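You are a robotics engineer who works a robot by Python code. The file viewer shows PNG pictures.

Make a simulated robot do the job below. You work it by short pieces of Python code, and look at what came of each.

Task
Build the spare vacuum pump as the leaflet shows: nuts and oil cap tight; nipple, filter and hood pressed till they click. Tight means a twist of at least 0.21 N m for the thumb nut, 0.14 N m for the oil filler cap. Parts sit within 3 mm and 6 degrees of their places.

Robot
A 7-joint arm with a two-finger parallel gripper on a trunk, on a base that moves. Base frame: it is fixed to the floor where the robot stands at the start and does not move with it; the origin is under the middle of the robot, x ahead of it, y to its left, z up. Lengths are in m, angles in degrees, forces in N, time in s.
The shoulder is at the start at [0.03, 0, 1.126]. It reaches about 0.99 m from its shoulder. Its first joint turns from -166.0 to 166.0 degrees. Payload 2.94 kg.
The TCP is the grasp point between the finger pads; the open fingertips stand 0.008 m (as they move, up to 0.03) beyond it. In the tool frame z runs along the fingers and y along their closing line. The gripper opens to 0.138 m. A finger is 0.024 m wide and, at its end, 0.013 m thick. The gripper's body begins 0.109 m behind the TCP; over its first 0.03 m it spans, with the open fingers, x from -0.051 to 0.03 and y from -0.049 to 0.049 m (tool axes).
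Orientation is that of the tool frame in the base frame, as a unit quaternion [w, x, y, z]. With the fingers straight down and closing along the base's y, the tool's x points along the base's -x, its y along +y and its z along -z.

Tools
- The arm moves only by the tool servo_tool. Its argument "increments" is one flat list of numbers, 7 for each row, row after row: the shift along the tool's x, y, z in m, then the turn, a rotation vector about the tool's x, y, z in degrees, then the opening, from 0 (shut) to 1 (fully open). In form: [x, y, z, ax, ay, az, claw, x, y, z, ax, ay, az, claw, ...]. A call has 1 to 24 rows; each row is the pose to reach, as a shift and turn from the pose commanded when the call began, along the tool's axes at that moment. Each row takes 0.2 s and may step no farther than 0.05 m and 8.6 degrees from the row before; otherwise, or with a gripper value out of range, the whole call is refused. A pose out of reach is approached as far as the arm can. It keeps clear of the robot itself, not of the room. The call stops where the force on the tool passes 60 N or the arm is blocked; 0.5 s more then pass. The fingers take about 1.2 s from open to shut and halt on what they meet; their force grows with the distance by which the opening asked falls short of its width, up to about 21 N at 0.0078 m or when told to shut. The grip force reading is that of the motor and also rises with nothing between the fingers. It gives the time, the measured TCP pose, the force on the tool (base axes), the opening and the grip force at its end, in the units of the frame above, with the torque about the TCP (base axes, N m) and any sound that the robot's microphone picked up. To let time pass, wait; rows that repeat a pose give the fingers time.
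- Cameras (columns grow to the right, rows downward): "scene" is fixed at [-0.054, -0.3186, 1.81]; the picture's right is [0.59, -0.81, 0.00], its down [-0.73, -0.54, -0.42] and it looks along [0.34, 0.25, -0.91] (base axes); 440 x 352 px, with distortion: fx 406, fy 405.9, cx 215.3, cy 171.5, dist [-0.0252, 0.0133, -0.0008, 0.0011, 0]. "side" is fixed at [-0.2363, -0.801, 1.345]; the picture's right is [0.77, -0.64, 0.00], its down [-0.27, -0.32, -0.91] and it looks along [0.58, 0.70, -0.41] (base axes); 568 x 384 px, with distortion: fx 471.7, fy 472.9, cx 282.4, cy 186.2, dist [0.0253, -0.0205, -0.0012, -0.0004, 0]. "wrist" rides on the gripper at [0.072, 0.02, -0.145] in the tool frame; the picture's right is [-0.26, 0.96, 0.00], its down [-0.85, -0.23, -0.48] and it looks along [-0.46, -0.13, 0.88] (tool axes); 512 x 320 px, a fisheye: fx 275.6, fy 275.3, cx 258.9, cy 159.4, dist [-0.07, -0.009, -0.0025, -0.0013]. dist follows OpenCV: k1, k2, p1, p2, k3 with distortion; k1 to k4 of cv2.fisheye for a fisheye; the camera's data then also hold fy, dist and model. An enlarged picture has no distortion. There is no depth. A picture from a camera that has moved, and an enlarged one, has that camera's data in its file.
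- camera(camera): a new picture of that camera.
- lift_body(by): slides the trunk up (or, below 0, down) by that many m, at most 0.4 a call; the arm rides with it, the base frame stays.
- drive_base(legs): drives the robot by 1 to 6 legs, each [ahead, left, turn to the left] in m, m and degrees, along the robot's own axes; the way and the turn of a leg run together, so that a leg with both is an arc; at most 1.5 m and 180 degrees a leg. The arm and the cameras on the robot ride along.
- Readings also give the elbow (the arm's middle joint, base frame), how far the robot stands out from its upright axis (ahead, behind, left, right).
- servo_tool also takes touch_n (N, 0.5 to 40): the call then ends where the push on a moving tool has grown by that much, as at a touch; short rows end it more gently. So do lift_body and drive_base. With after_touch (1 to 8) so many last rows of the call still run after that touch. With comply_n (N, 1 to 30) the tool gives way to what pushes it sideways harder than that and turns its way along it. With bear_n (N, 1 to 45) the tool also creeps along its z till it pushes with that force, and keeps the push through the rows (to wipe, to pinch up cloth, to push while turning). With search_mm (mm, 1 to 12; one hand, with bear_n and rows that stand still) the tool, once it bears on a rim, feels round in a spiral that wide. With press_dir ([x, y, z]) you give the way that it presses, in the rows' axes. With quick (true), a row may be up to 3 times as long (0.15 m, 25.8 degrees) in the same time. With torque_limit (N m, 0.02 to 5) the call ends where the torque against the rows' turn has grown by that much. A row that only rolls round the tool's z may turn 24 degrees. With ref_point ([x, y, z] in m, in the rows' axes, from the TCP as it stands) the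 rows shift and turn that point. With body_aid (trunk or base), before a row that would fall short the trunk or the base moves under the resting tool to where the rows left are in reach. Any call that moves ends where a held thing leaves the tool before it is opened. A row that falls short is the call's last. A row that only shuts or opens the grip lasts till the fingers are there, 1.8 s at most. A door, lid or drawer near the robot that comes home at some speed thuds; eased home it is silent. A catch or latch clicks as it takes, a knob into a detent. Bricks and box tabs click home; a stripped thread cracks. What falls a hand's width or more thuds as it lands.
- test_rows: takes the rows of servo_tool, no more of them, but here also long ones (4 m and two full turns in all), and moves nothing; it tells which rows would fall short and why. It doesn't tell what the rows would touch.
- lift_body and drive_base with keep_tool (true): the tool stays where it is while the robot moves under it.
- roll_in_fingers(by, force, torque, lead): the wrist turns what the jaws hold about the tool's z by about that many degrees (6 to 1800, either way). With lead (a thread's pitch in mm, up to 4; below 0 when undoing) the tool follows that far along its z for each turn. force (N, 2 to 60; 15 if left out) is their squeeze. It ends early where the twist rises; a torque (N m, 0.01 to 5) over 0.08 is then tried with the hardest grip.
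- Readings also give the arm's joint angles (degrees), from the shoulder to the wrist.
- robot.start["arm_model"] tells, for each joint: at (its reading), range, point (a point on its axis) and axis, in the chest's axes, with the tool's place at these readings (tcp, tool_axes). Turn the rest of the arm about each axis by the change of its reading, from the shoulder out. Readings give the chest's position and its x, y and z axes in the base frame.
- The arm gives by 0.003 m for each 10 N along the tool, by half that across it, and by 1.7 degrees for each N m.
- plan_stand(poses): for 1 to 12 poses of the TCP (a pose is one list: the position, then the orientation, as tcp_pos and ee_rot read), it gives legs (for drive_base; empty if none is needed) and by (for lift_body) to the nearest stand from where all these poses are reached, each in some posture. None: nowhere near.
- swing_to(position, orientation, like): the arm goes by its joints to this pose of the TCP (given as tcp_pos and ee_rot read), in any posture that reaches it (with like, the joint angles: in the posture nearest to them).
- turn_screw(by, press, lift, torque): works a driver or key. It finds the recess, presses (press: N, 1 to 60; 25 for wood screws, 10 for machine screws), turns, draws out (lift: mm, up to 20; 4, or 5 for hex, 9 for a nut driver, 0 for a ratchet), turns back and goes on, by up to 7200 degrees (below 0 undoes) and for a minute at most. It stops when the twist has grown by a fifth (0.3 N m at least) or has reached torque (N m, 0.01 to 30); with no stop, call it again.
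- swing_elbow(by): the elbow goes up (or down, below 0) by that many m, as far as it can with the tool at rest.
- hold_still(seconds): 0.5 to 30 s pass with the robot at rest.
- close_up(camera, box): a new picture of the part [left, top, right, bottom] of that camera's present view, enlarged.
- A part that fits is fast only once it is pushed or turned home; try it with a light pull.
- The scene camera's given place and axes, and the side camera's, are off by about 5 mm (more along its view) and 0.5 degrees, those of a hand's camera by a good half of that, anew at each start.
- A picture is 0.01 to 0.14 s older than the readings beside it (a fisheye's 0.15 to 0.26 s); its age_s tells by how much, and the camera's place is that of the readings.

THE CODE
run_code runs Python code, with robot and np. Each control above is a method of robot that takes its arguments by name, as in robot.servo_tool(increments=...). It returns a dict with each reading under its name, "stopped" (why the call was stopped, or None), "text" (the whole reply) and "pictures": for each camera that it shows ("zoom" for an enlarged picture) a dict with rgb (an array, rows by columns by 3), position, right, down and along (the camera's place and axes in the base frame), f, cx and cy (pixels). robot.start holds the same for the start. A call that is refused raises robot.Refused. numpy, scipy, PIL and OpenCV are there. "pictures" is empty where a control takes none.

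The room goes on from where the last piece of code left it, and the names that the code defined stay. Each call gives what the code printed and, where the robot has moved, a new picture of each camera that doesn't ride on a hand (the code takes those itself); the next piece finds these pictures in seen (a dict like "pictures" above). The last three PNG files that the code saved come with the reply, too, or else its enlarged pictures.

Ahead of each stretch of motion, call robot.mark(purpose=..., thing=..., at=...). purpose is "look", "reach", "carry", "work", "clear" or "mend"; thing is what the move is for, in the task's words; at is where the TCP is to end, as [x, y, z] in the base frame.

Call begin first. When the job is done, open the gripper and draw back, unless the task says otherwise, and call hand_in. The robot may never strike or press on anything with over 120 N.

Request:
begin()

```text
The code runs in /workdir/runs/start0.
clock: 0.0
tcp_pos: [-0.0299, -0.3189, 1.1474]
ee_rot: [-0.001, 0.0, 1.0, 0.0]
wrist_force: [-0.5, 0.4, -1.0]
moment: [0.01, -0.01, 0.0]
gripper_width: 0.1381
grip_force: 0.1
joint angles: [16.0, -29.2, -62.2, 115.4, -25.9, 80.3, -70.2]
elbow: [-0.1298, 0.0141, 1.4507]
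trunk travel left (down, up): [-0.347, 0.107]
robot x, y, heading: [0.0019, 0.0018, -0.0]
stands out: [0.283, 0.283, 0.283, 0.412]
chest position: [0.001, 0.0005, 1.1266]
chest axes: [[1.0, 0.0, 0.0], [0.0, 1.0, 0.0], [0.0, 0.0, 1.0]]
at 0 s; pictures: scene, side
```

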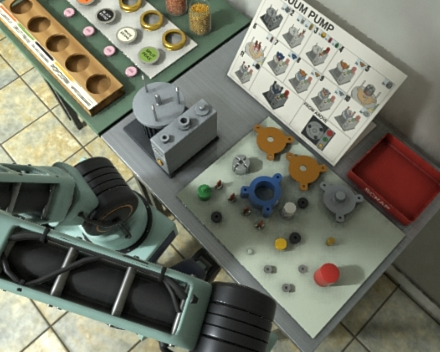

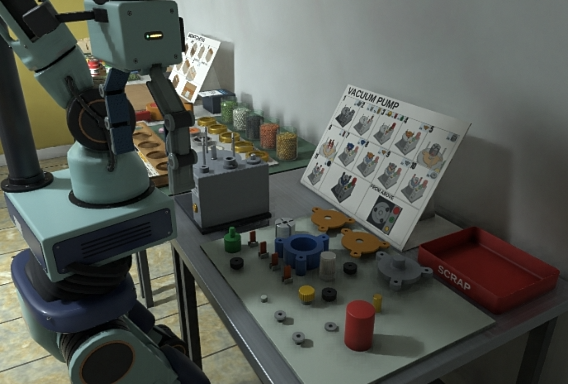

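```python
import os, json
from PIL import Image
print(robot.start.keys())
print({k:v for k,v in robot.start.items() if k not in ('pictures','text')})
r=robot.close_up(camera='side', box=[295,75,475,255])
print(r.keys()); print(r['text'])
z=r['pictures']['zoom']; print({k:(v if k!='rgb' else v.shape) for k,v in z.items()})
r=robot.close_up(camera='scene', box=[222,0,412,170])
```

```text
dict_keys(['stopped', 'text', 'clock', 'tcp_pos', 'ee_rot', 'wrist_force', 'moment', 'gripper_width', 'grip_force', 'joint angles', 'elbow', 'trunk travel left (down, up)', 'robot x, y, heading', 'stands out', 'chest position', 'chest axes', 'pictures', 'arm_model'])
{'stopped': None, 'clock': 0.0, 'tcp_pos': [-0.0299, -0.3189, 1.1474], 'ee_rot': [-0.001, 0.0, 1.0, 0.0], 'wrist_force': [-0.5, 0.4, -1.0], 'moment': [0.01, -0.01, 0.0], 'gripper_width': 0.1381, 'grip_force': 0.1, 'joint angles': [16.0, -29.2, -62.2, 115.4, -25.9, 80.3, -70.2], 'elbow': [-0.1298, 0.0141, 1.4507], 'trunk travel left (down, up)': [-0.347, 0.107], 'robot x, y, heading': [0.0019, 0.0018, -0.0], 'stands out': [0.283, 0.283, 0.283, 0.412], 'chest position': [0.001, 0.0005, 1.1266], 'chest axes': [[1.0, 0.0, 0.0], [0.0, 1.0, 0.0], [0.0, 0.0, 1.0]], 'arm_model': {'at': [16.04, -29.18, -62.21, 115.35, -25.93, 80.28, -70.21], 'range': [[-164.0, 164.0], [-84.0, 118.0], [-147.0, 147.0], [2.0, 147.0], [-164.0, 164.0], [-115.0, 115.0], [-172.0, 172.0]], 'point': [[0.03, 0.0, -0.14], [0.03, 0.0, 0.0], [-0.0206, 0.0145, 0.0943], [-0.1337, 0.0156, 0.3221], [-0.1087, -0.0983, 0.3335], [-0.0293, -0.3191, 0.2934], [-0.0293, -0.3191, 0.2234]], 'axis': [[0.0, 0.0, -1.0], [0.2763, 0.9611, 0.0], [-0.4686, 0.1347, 0.8731], [0.8711, 0.2347, 0.4313], [0.3333, -0.9277, -0.1684], [0.9411, 0.3381, 0.0003], [0.0004, -0.0003, -1.0]], 'slides':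 [False, False, False, False, False, False, False], 'tcp': [-0.0292, -0.3191, 0.0214], 'tool_axes': [[-1.0, 0.0005, -0.0004], [0.0005, 1.0, -0.0003], [0.0004, -0.0003, -1.0]]}}
dict_keys(['stopped', 'text', '2.14 times; it has an f, cx and cy of its own', 'pictures'])
2.14 times; it has an f, cx and cy of its own
{'position': array([-0.2363, -0.801 ,  1.345 ]), 'right': array([ 0.7679, -0.6406,  0.    ]), 'down': array([-0.265 , -0.3176, -0.9104]), 'along': array([ 0.5832,  0.6991, -0.4136]), 'f': 1007.5, 'cx': 65.5, 'cy': 236.2, 'age_s': 0.094, 'rgb': (383, 568, 3)}
at 0 s; pictures: 002_zoom.png, 003_zoom.png
```

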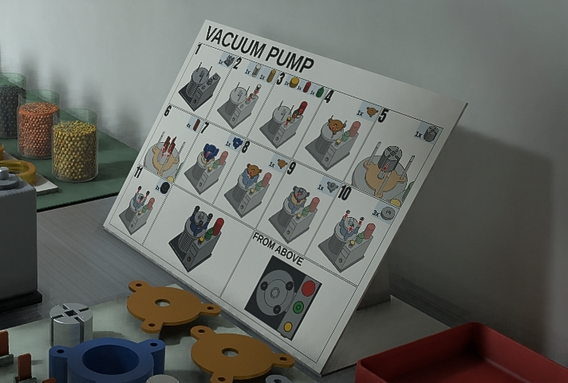

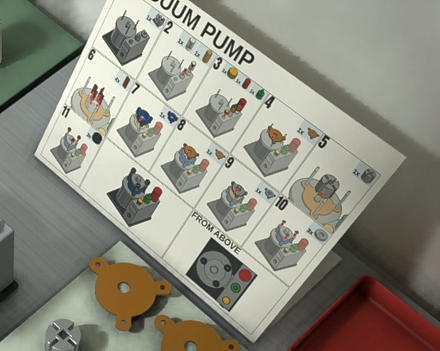

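```python
import cv2
def zoom(cam, box, name=None, up=2):
    r=robot.close_up(camera=cam, box=box)
    z=r['pictures']['zoom']
    if name:
        im=Image.fromarray(z['rgb'])
        im=im.resize((im.width*up,im.height*up),Image.LANCZOS)
        im.save(name)
    return z
z=zoom('scene',[255,0,328,58],'a.png')
z=zoom('scene',[300,20,373,78],'b.png')
z=zoom('scene',[326,55,399,113],'c.png')
```

```text
at 0 s; pictures: a.png, b.png, c.png
```

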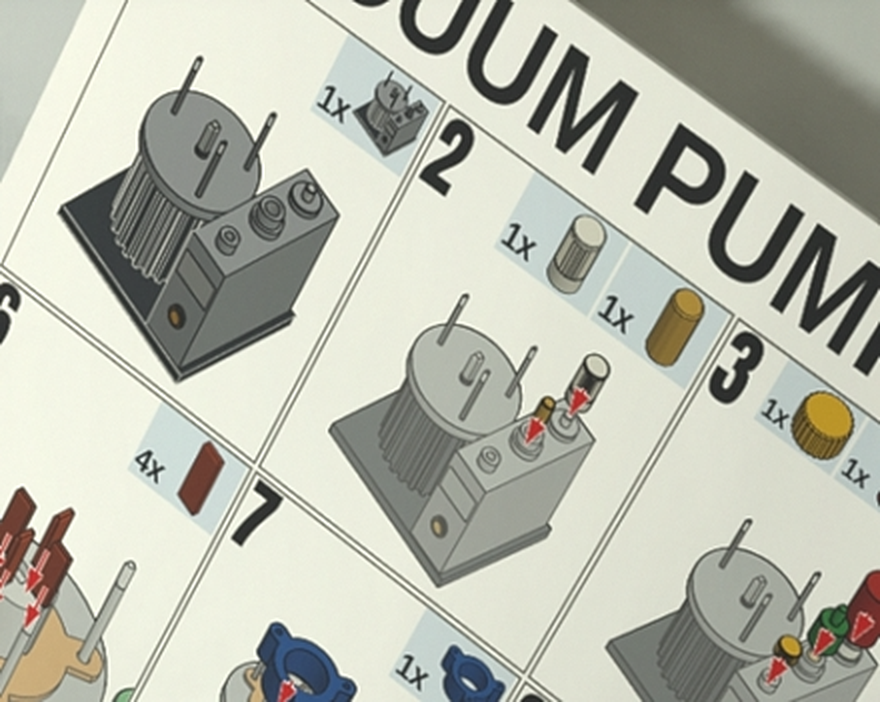

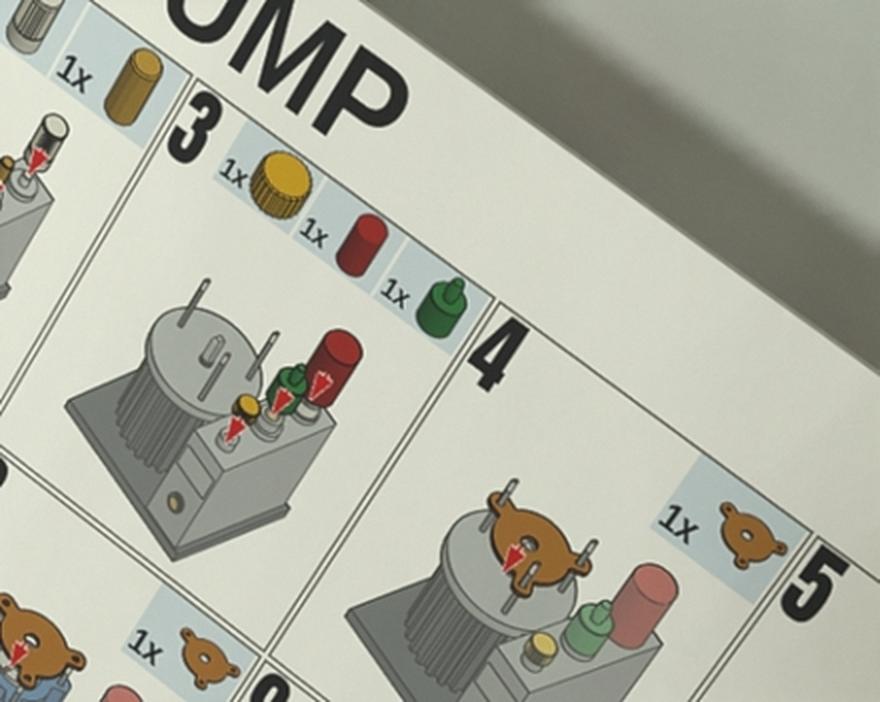

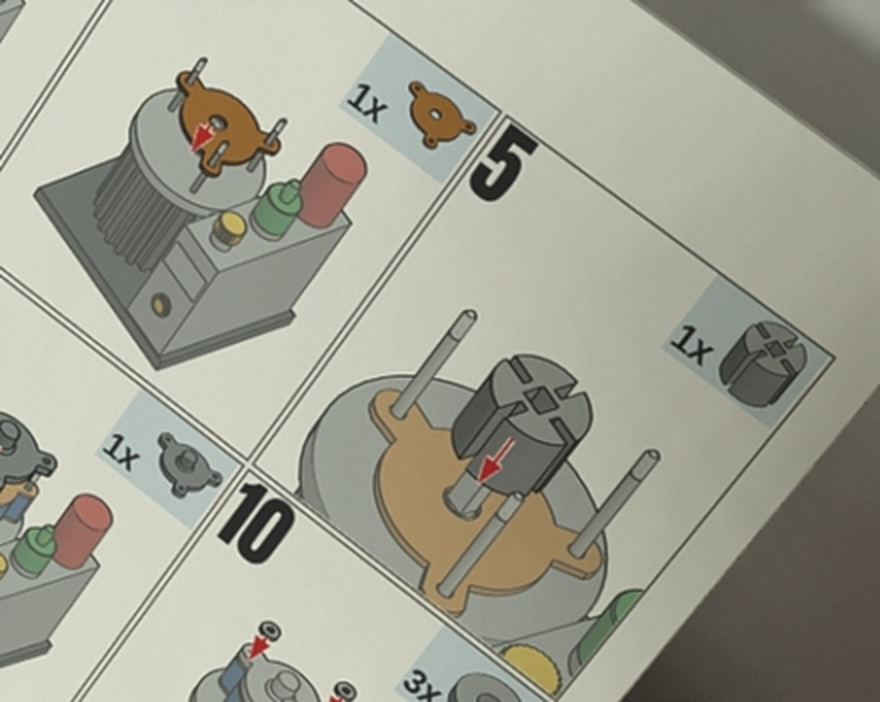

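```python
z=zoom('scene',[228,22,301,80],'a.png')
z=zoom('scene',[268,50,341,108],'b.png')
z=zoom('scene',[305,80,378,138],'c.png')
```

```text
at 0 s; pictures: a.png, b.png, c.png
```

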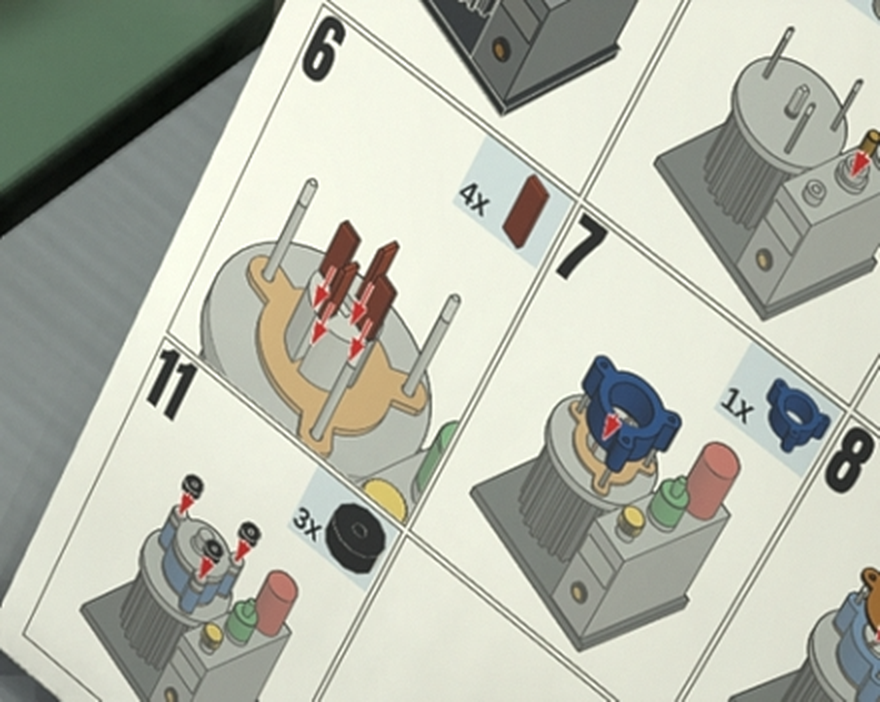

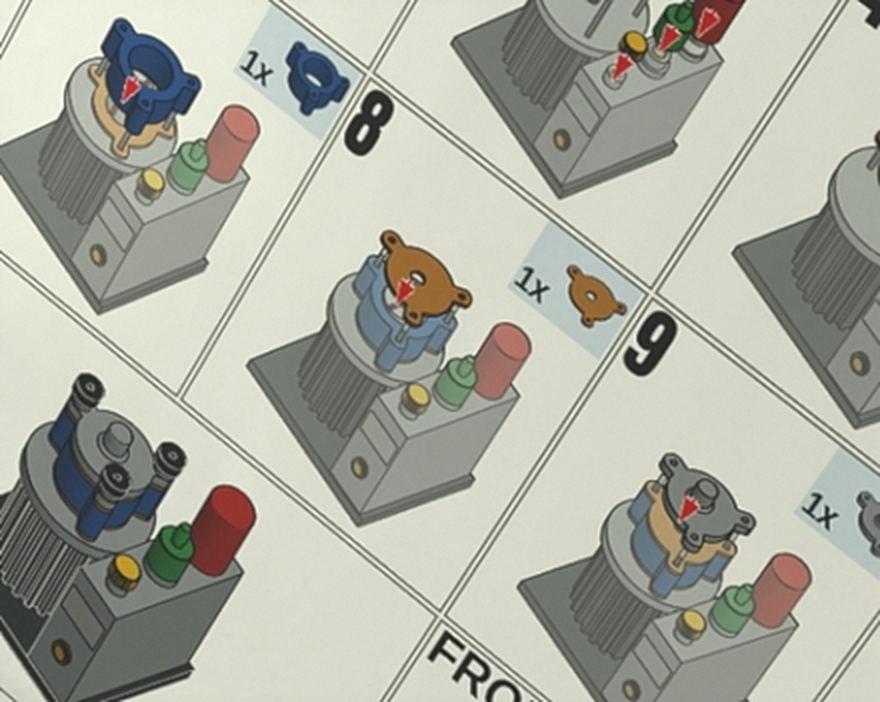

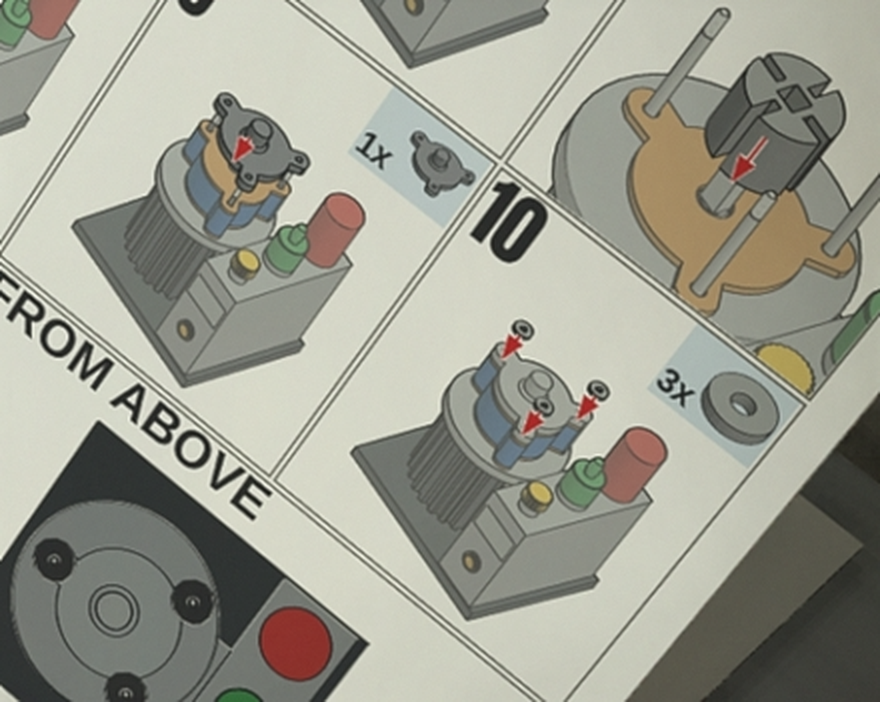

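```python
z=zoom('scene',[222,45,295,103],'a.png')
z=zoom('scene',[255,75,328,133],'b.png')
z=zoom('scene',[285,105,358,163],'c.png')
```

```text
at 0 s; pictures: a.png, b.png, c.png
```

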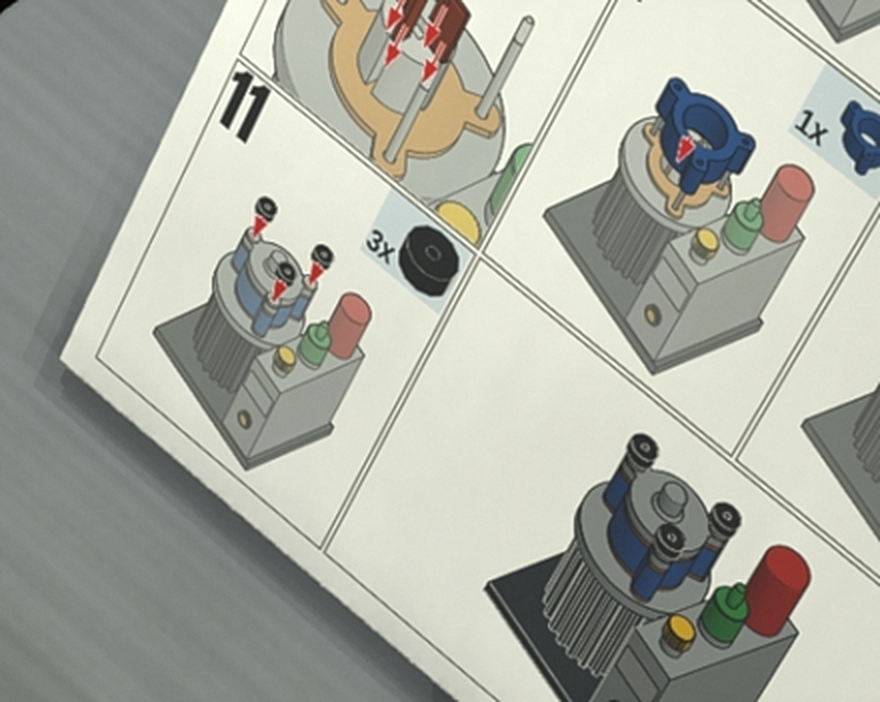

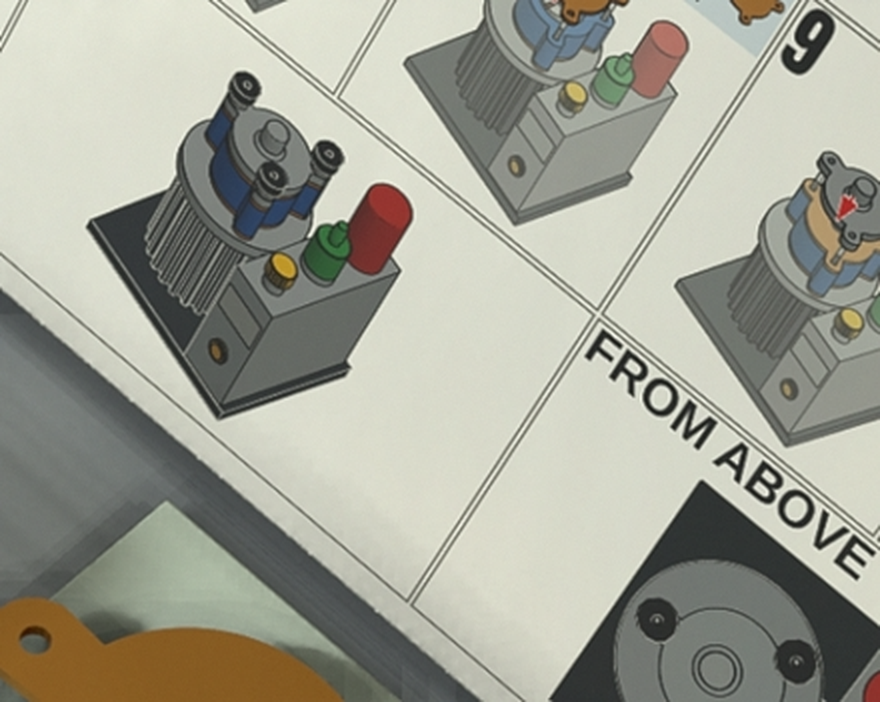

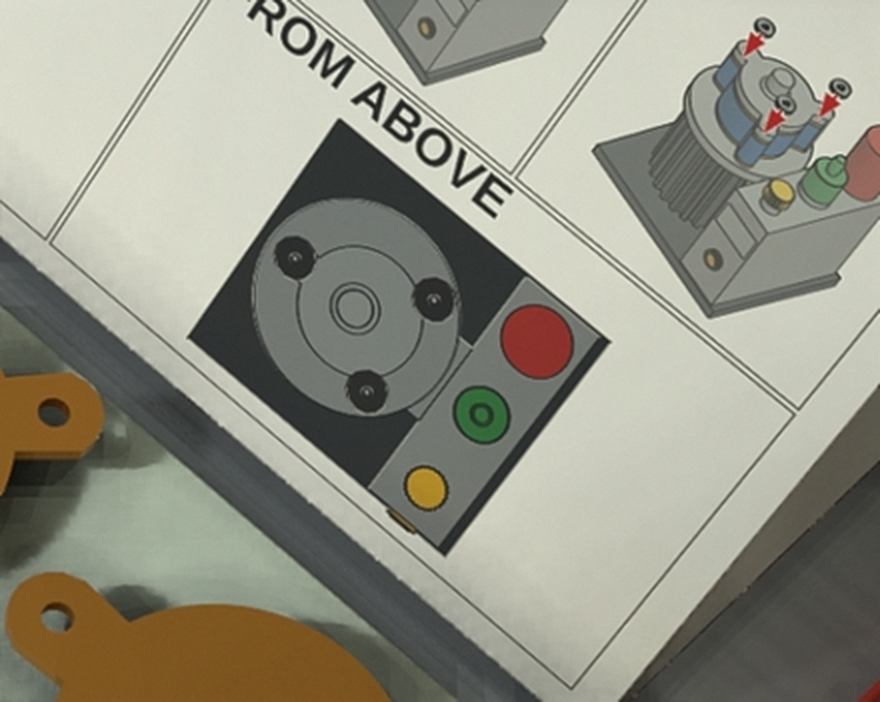

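```python
z=zoom('scene',[120,70,240,180],'a.png')
z=zoom('scene',[185,120,305,230],'b.png')
z=zoom('scene',[235,190,365,300],'c.png')
```

```text
at 0 s; pictures: a.png, b.png, c.png
```

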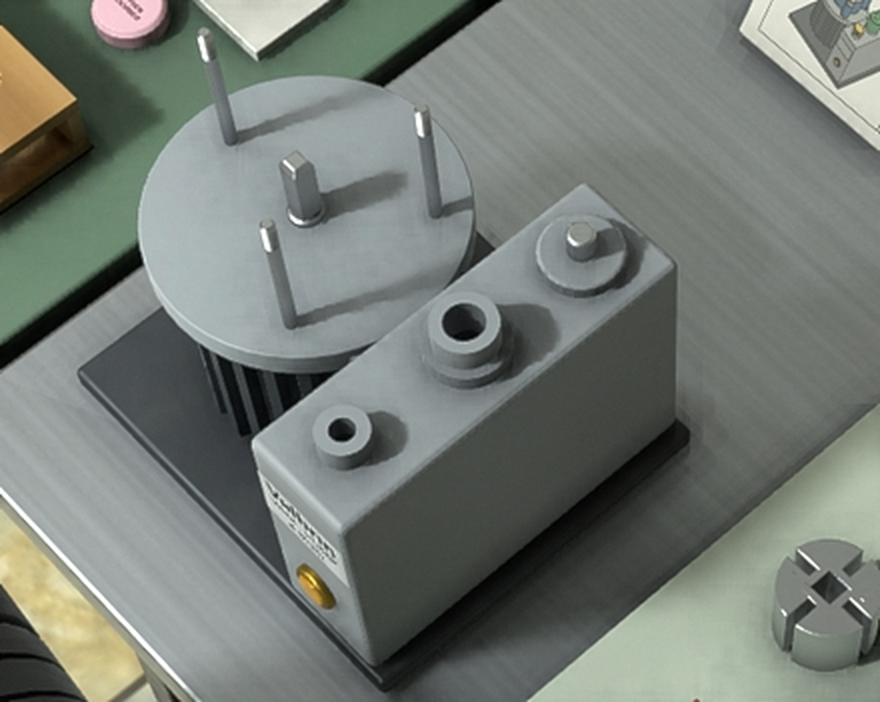

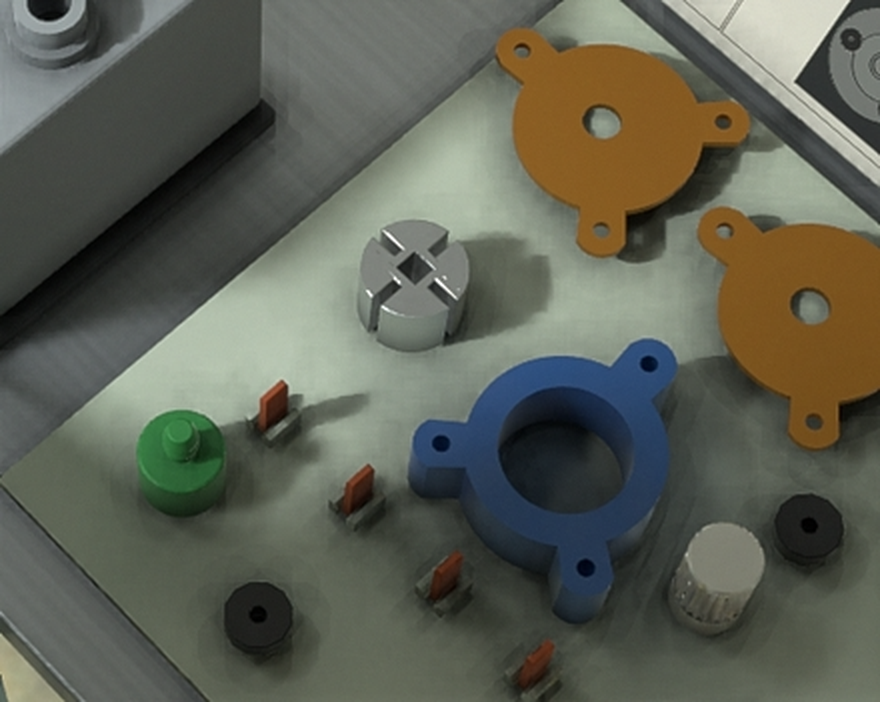

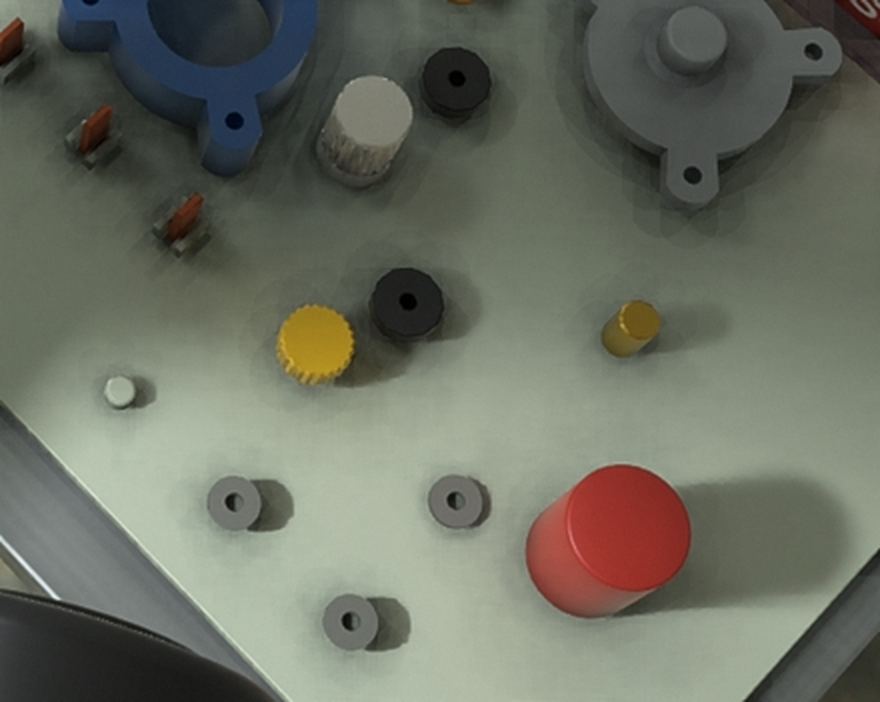

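```python
z=zoom('side',[175,135,285,235],'a.png')
z=zoom('side',[215,205,345,295],'b.png')
z=zoom('side',[250,265,395,360],'c.png')
```

```text
at 0 s; pictures: a.png, b.png, c.png
```

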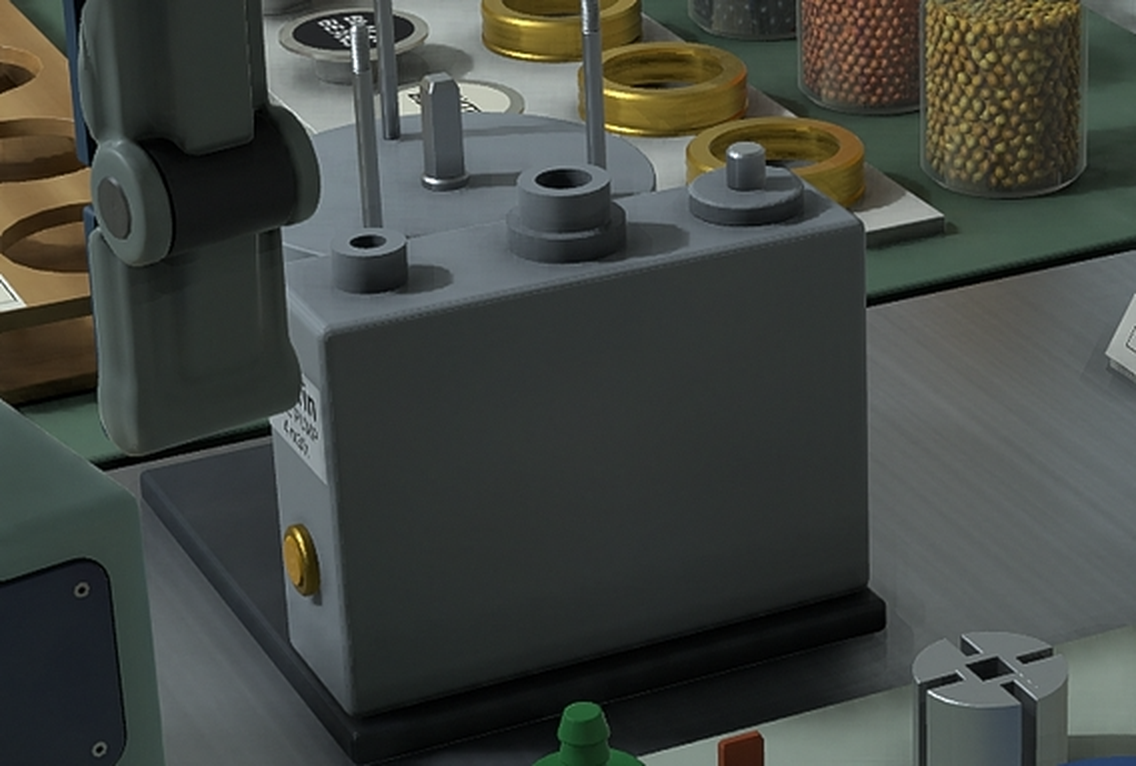

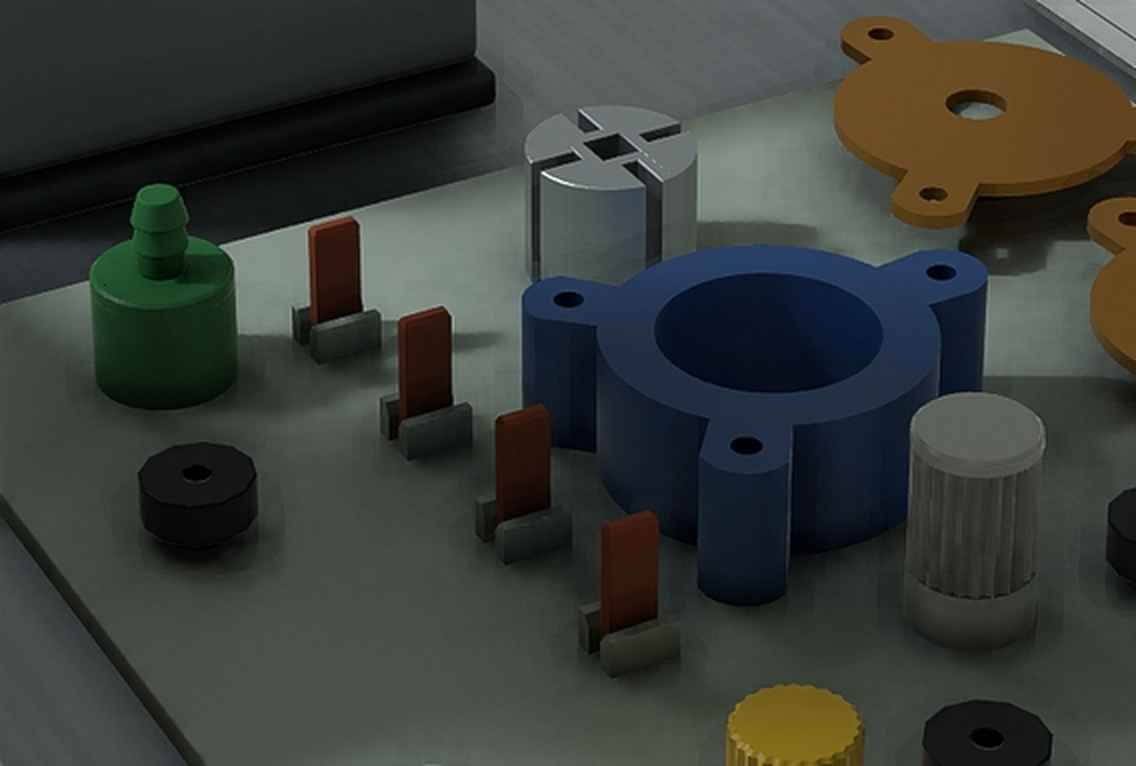

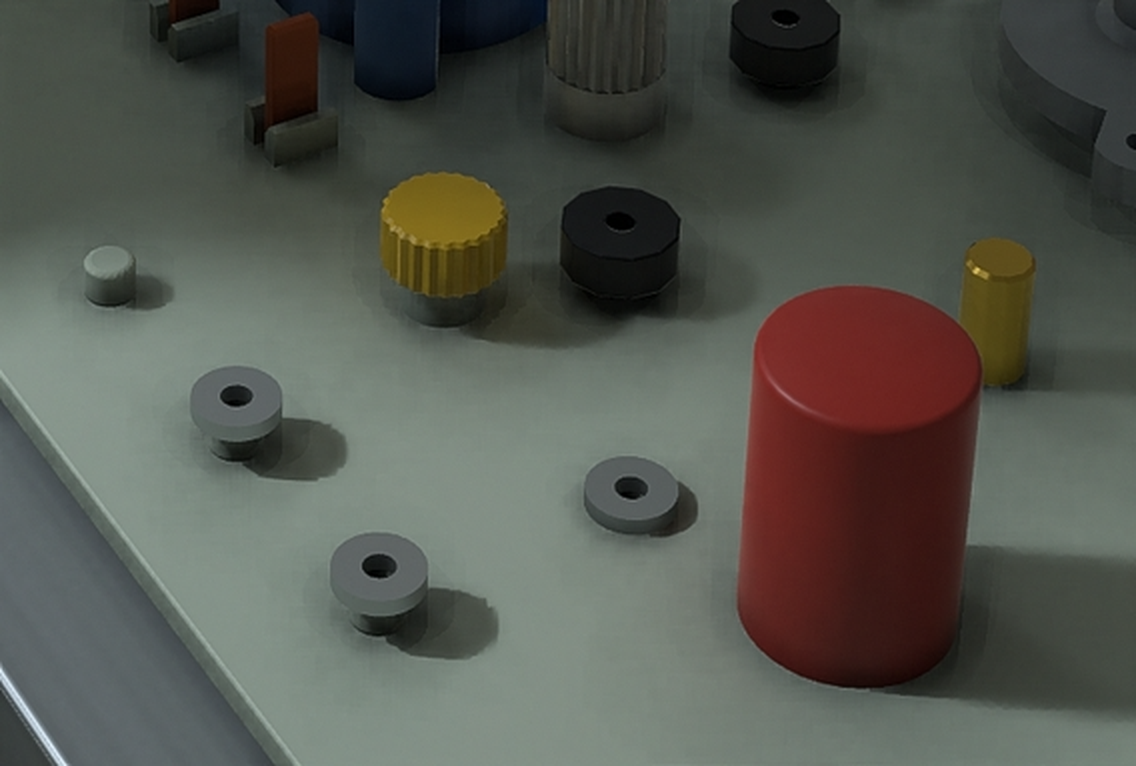

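```python
z=zoom('side',[300,195,445,295],'a.png')
z=zoom('scene',[250,120,375,230],'b.png')
r=robot.camera(camera='wrist'); print(r['text']); w=r['pictures']['wrist']; print({k:(v if k!='rgb' else v.shape) for k,v in w.items()})
Image.fromarray(w['rgb']).resize((1024,640),Image.LANCZOS).save('c.png')
print({k:(v if k!='rgb' else v.shape) for k,v in robot.start['pictures']['scene'].items()})
```

```text
taken
{'position': array([-0.1019, -0.2984,  1.2923]), 'right': array([ 2.630e-01,  9.648e-01, -9.000e-04]), 'down': array([ 0.8483, -0.2307,  0.4767]), 'along': array([ 0.4598, -0.1261, -0.8791]), 'f': 275.6, 'cx': 258.9, 'cy': 159.4, 'fy': 275.3, 'dist': array([-0.07  , -0.009 , -0.0025, -0.0013]), 'model': 'fisheye', 'age_s': 0.22, 'rgb': (320, 512, 3)}
{'position': array([-0.054 , -0.3186,  1.81  ]), 'right': array([ 0.5901, -0.8073,  0.    ]), 'down': array([-0.733 , -0.5358, -0.4191]), 'along': array([ 0.3383,  0.2473, -0.908 ]), 'f': 406.0, 'cx': 215.3, 'cy': 171.5, 'fy': 405.9, 'dist': array([-0.0252,  0.0133, -0.0008,  0.0011,  0.    ]), 'model': 'radial', 'age_s': 0.109, 'rgb': (352, 440, 3)}
at 0 s; pictures: a.png, b.png, c.png
```

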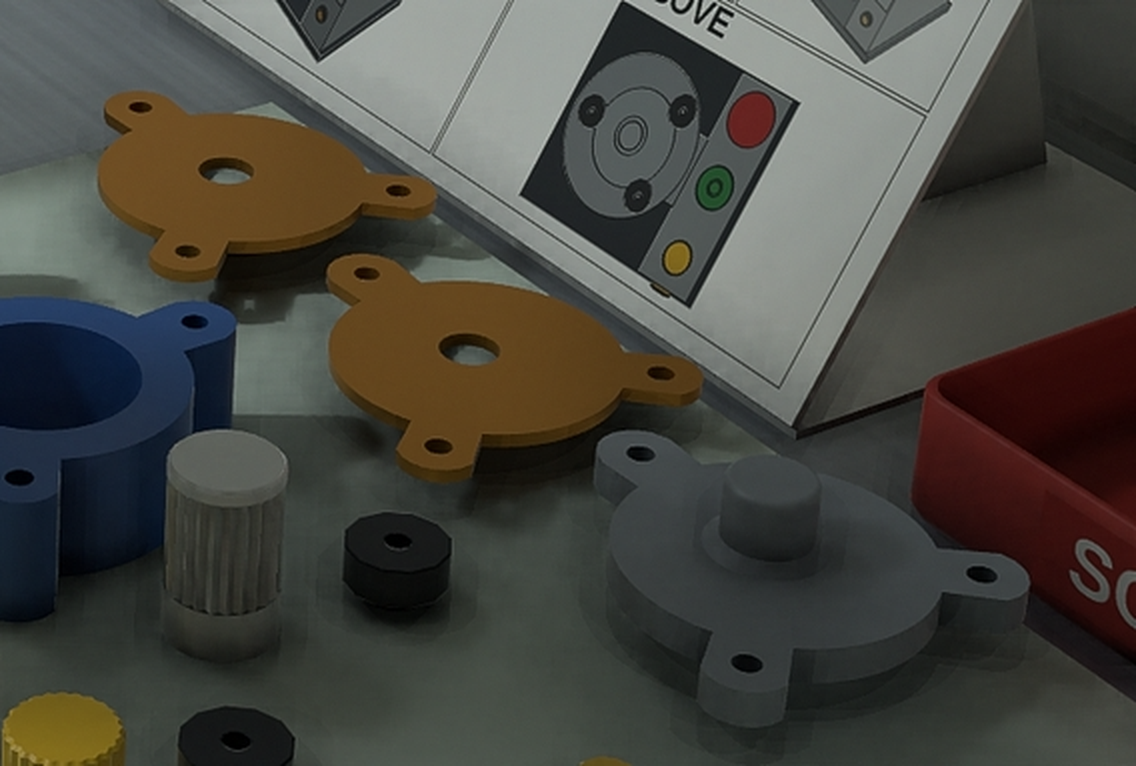

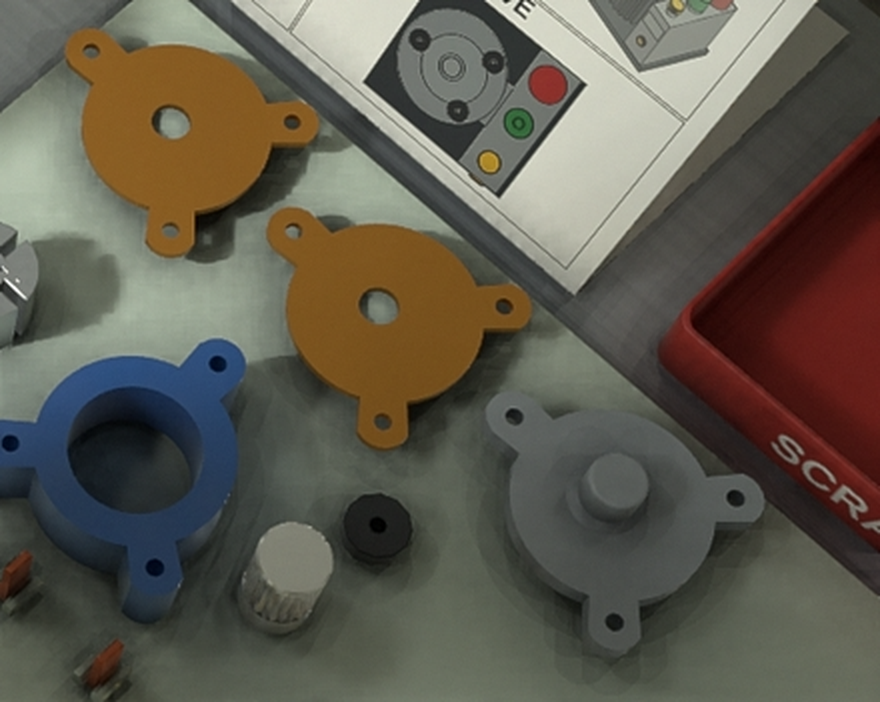

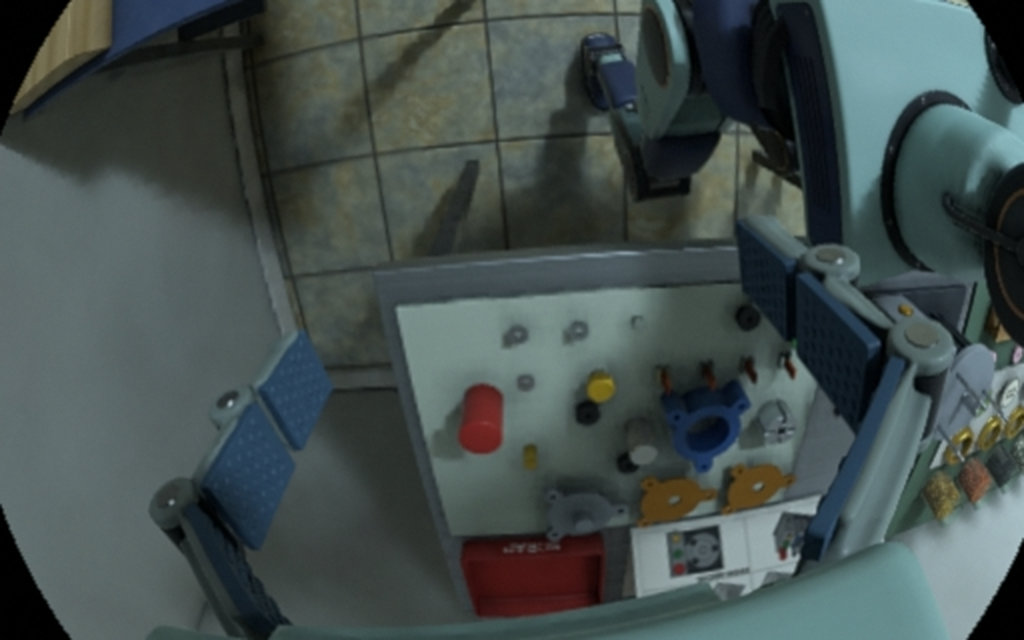

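```python
import time, pickle
from scipy.spatial.transform import Rotation as Rot
from scipy.optimize import least_squares
from PIL import ImageDraw
np.set_printoptions(precision=4, suppress=True, linewidth=160)
def camR(p): return np.array([p['right'],p['down'],p['along']]).T
def ray(p,u,v):
    d=np.array([(u-p['cx'])/p['f'],(v-p['cy'])/p['f'],1.0]); d=camR(p)@d
    return np.array(p['position']), d/np.linalg.norm(d)
def proj(p,X):
    X=np.atleast_2d(X); c=(X-np.array(p['position']))@camR(p)
    return np.c_[p['cx']+p['f']*c[:,0]/c[:,2], p['cy']+p['f']*c[:,1]/c[:,2]]
def onz(p,u,v,z):
    o,d=ray(p,u,v); return o+d*(z-o[2])/d[2]
def tri(rays):
    A=np.zeros((3,3)); b=np.zeros(3)
    for o,d in rays:
        M=np.eye(3)-np.outer(d,d); A+=M; b+=M@o
    X=np.linalg.solve(A,b)
    return X,[float(np.linalg.norm((np.eye(3)-np.outer(d,d))@(X-o))) for o,d in rays]
for cam,box in [('scene',[130,70,203,128]),('side',[185,135,279,199]),('wrist',[300,170,385,223]),('wrist',[430,150,510,203])]:
    r=robot.close_up(camera=cam,box=box); z=r['pictures']['zoom']
    print(cam,r['text'],{k:(v if k!='rgb' else v.shape) for k,v in z.items()})
```

```text
scene 6.01 times; it has an f, cx and cy of its own {'position': array([-0.054 , -0.3186,  1.81  ]), 'right': array([ 0.5901, -0.8073,  0.    ]), 'down': array([-0.733 , -0.5358, -0.4191]), 'along': array([ 0.3383,  0.2473, -0.908 ]), 'f': 2438.9, 'cx': 513.9, 'cy': 611.8, 'age_s': 0.109, 'rgb': (351, 440, 3)}
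side 6.00 times; it has an f, cx and cy of its own {'position': array([-0.2363, -0.801 ,  1.345 ]), 'right': array([ 0.7679, -0.6406,  0.    ]), 'down': array([-0.265 , -0.3176, -0.9104]), 'along': array([ 0.5832,  0.6991, -0.4136]), 'f': 2831.4, 'cx': 586.0, 'cy': 306.2, 'age_s': 0.094, 'rgb': (383, 568, 3)}
wrist 5.10 times; it has an f, cx and cy of its own {'position': array([-0.1019, -0.2984,  1.2923]), 'right': array([ 0.263 ,  0.9648, -0.0009]), 'down': array([ 0.8483, -0.2307,  0.4767]), 'along': array([ 0.4598, -0.1261, -0.8791]), 'f': 1406.8, 'cx': -211.9, 'cy': 45.8, 'age_s': 0.22, 'rgb': (512, 512, 3)}
wrist 2.25 times; it has an f, cx and cy of its own {'position': array([-0.1019, -0.2984,  1.2923]), 'right': array([ 0.263 ,  0.9648, -0.0009]), 'down': array([ 0.8483, -0.2307,  0.4767]), 'along': array([ 0.4598, -0.1261, -0.8791]), 'f': 620.0, 'cx': -462.3, 'cy': 188.9, 'age_s': 0.22, 'rgb': (512, 512, 3)}
at 0 s; pictures: 023_zoom.png, 024_zoom.png, 025_zoom.png
```

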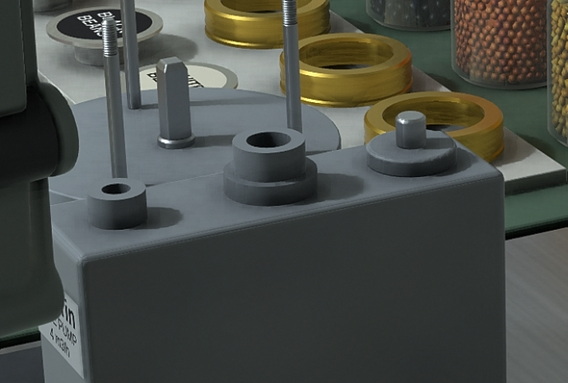

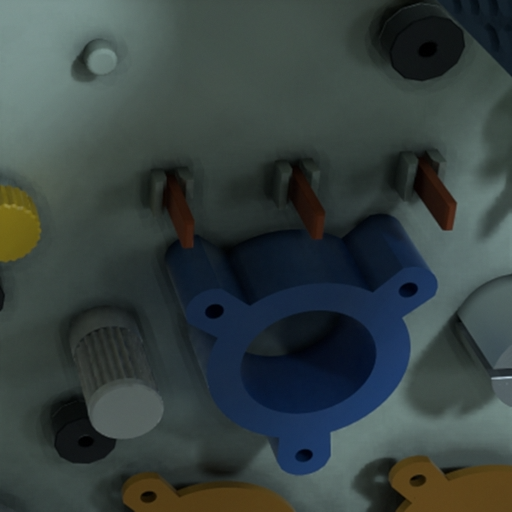

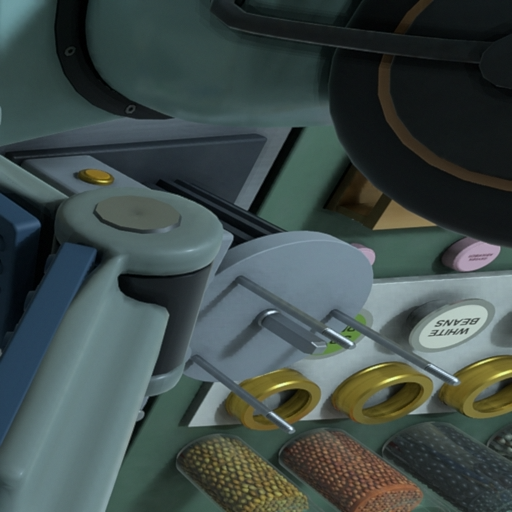

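```python
import glob
def clean():
    for f in glob.glob('*_zoom.png'):
        try: os.remove(f)
        except: pass
def mosaic(cam, box, F=None):
    l,t,r_,b=box
    w,h={'scene':(73,58),'side':(94,63),'wrist':(70,70)}[cam]
    F=F or {'scene':2436.,'side':2830.,'wrist':1500.}[cam]
    xs=np.linspace(l,r_-w,max(1,int(np.ceil((r_-l-w)/(w*0.85)))+1)) if r_-l>w else [l]
    ys=np.linspace(t,b-h,max(1,int(np.ceil((b-t-h)/(h*0.85)))+1)) if b-t>h else [t]
    tiles=[]
    for y in ys:
        for x in xs:
            tiles.append(robot.close_up(camera=cam,box=[int(x),int(y),int(x)+w,int(y)+h])['pictures']['zoom'])
    return tiles
def sample(tiles, dirs):
    # dirs: HxWx3 directions in camera axes
    out=np.zeros(dirs.shape[:2]+(3,),np.float32); best=np.full(dirs.shape[:2],-1.0)
    zz=np.where(dirs[...,2]>1e-6,dirs[...,2],1e-6)
    xn=dirs[...,0]/zz; yn=dirs[...,1]/zz
    for p in tiles:
        H,W=p['rgb'].shape[:2]
        u=(p['cx']+p['f']*xn); v=(p['cy']+p['f']*yn)
        m=np.minimum(np.minimum(u,W-1-u),np.minimum(v,H-1-v))
        ok=(m>=0)
        sc=np.where(ok,np.minimum(m,25)/25*p['f']+m*0.01,-1)
        sel=sc>best
        if not sel.any(): continue
        im=cv2.remap(p['rgb'],np.clip(u,-5,W+5).astype(np.float32),np.clip(v,-5,H+5).astype(np.float32),cv2.INTER_CUBIC)
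        out[sel]=im[sel]; best[sel]=sc[sel]
    return out
def stitch(tiles,F):
    x0=min(-p['cx']/p['f'] for p in tiles); x1=max((p['rgb'].shape[1]-p['cx'])/p['f'] for p in tiles)
    y0=min(-p['cy']/p['f'] for p in tiles); y1=max((p['rgb'].shape[0]-p['cy'])/p['f'] for p in tiles)
    W=int((x1-x0)*F); H=int((y1-y0)*F)
    u,v=np.meshgrid(np.arange(W),np.arange(H))
    dirs=np.dstack([x0+u/F,y0+v/F,np.ones_like(u,float)])
    q={k:tiles[0][k] for k in ('position','right','down','along')}
    q.update(f=F,cx=-x0*F,cy=-y0*F,rgb=np.clip(sample(tiles,dirs),0,255).astype(np.uint8))
    return q
t0=time.time()
T_scene0=mosaic('scene',[120,65,420,335]); T_side0=mosaic('side',[175,120,500,384]); T_wrist0=mosaic('wrist',[190,125,512,300])
print(time.time()-t0,len(T_scene0),len(T_side0),len(T_wrist0))
SC0=stitch(T_scene0,2436.); SD0=stitch(T_side0,2830.)
print(SC0['rgb'].shape,SD0['rgb'].shape)
clean()
Image.fromarray(SC0['rgb']).save('a.png'); Image.fromarray(SD0['rgb']).save('b.png')
```

```text
59.882792949676514 30 20 18
(1632, 1813, 3) (1580, 1943, 3)
at 0 s; pictures: a.png, b.png
```

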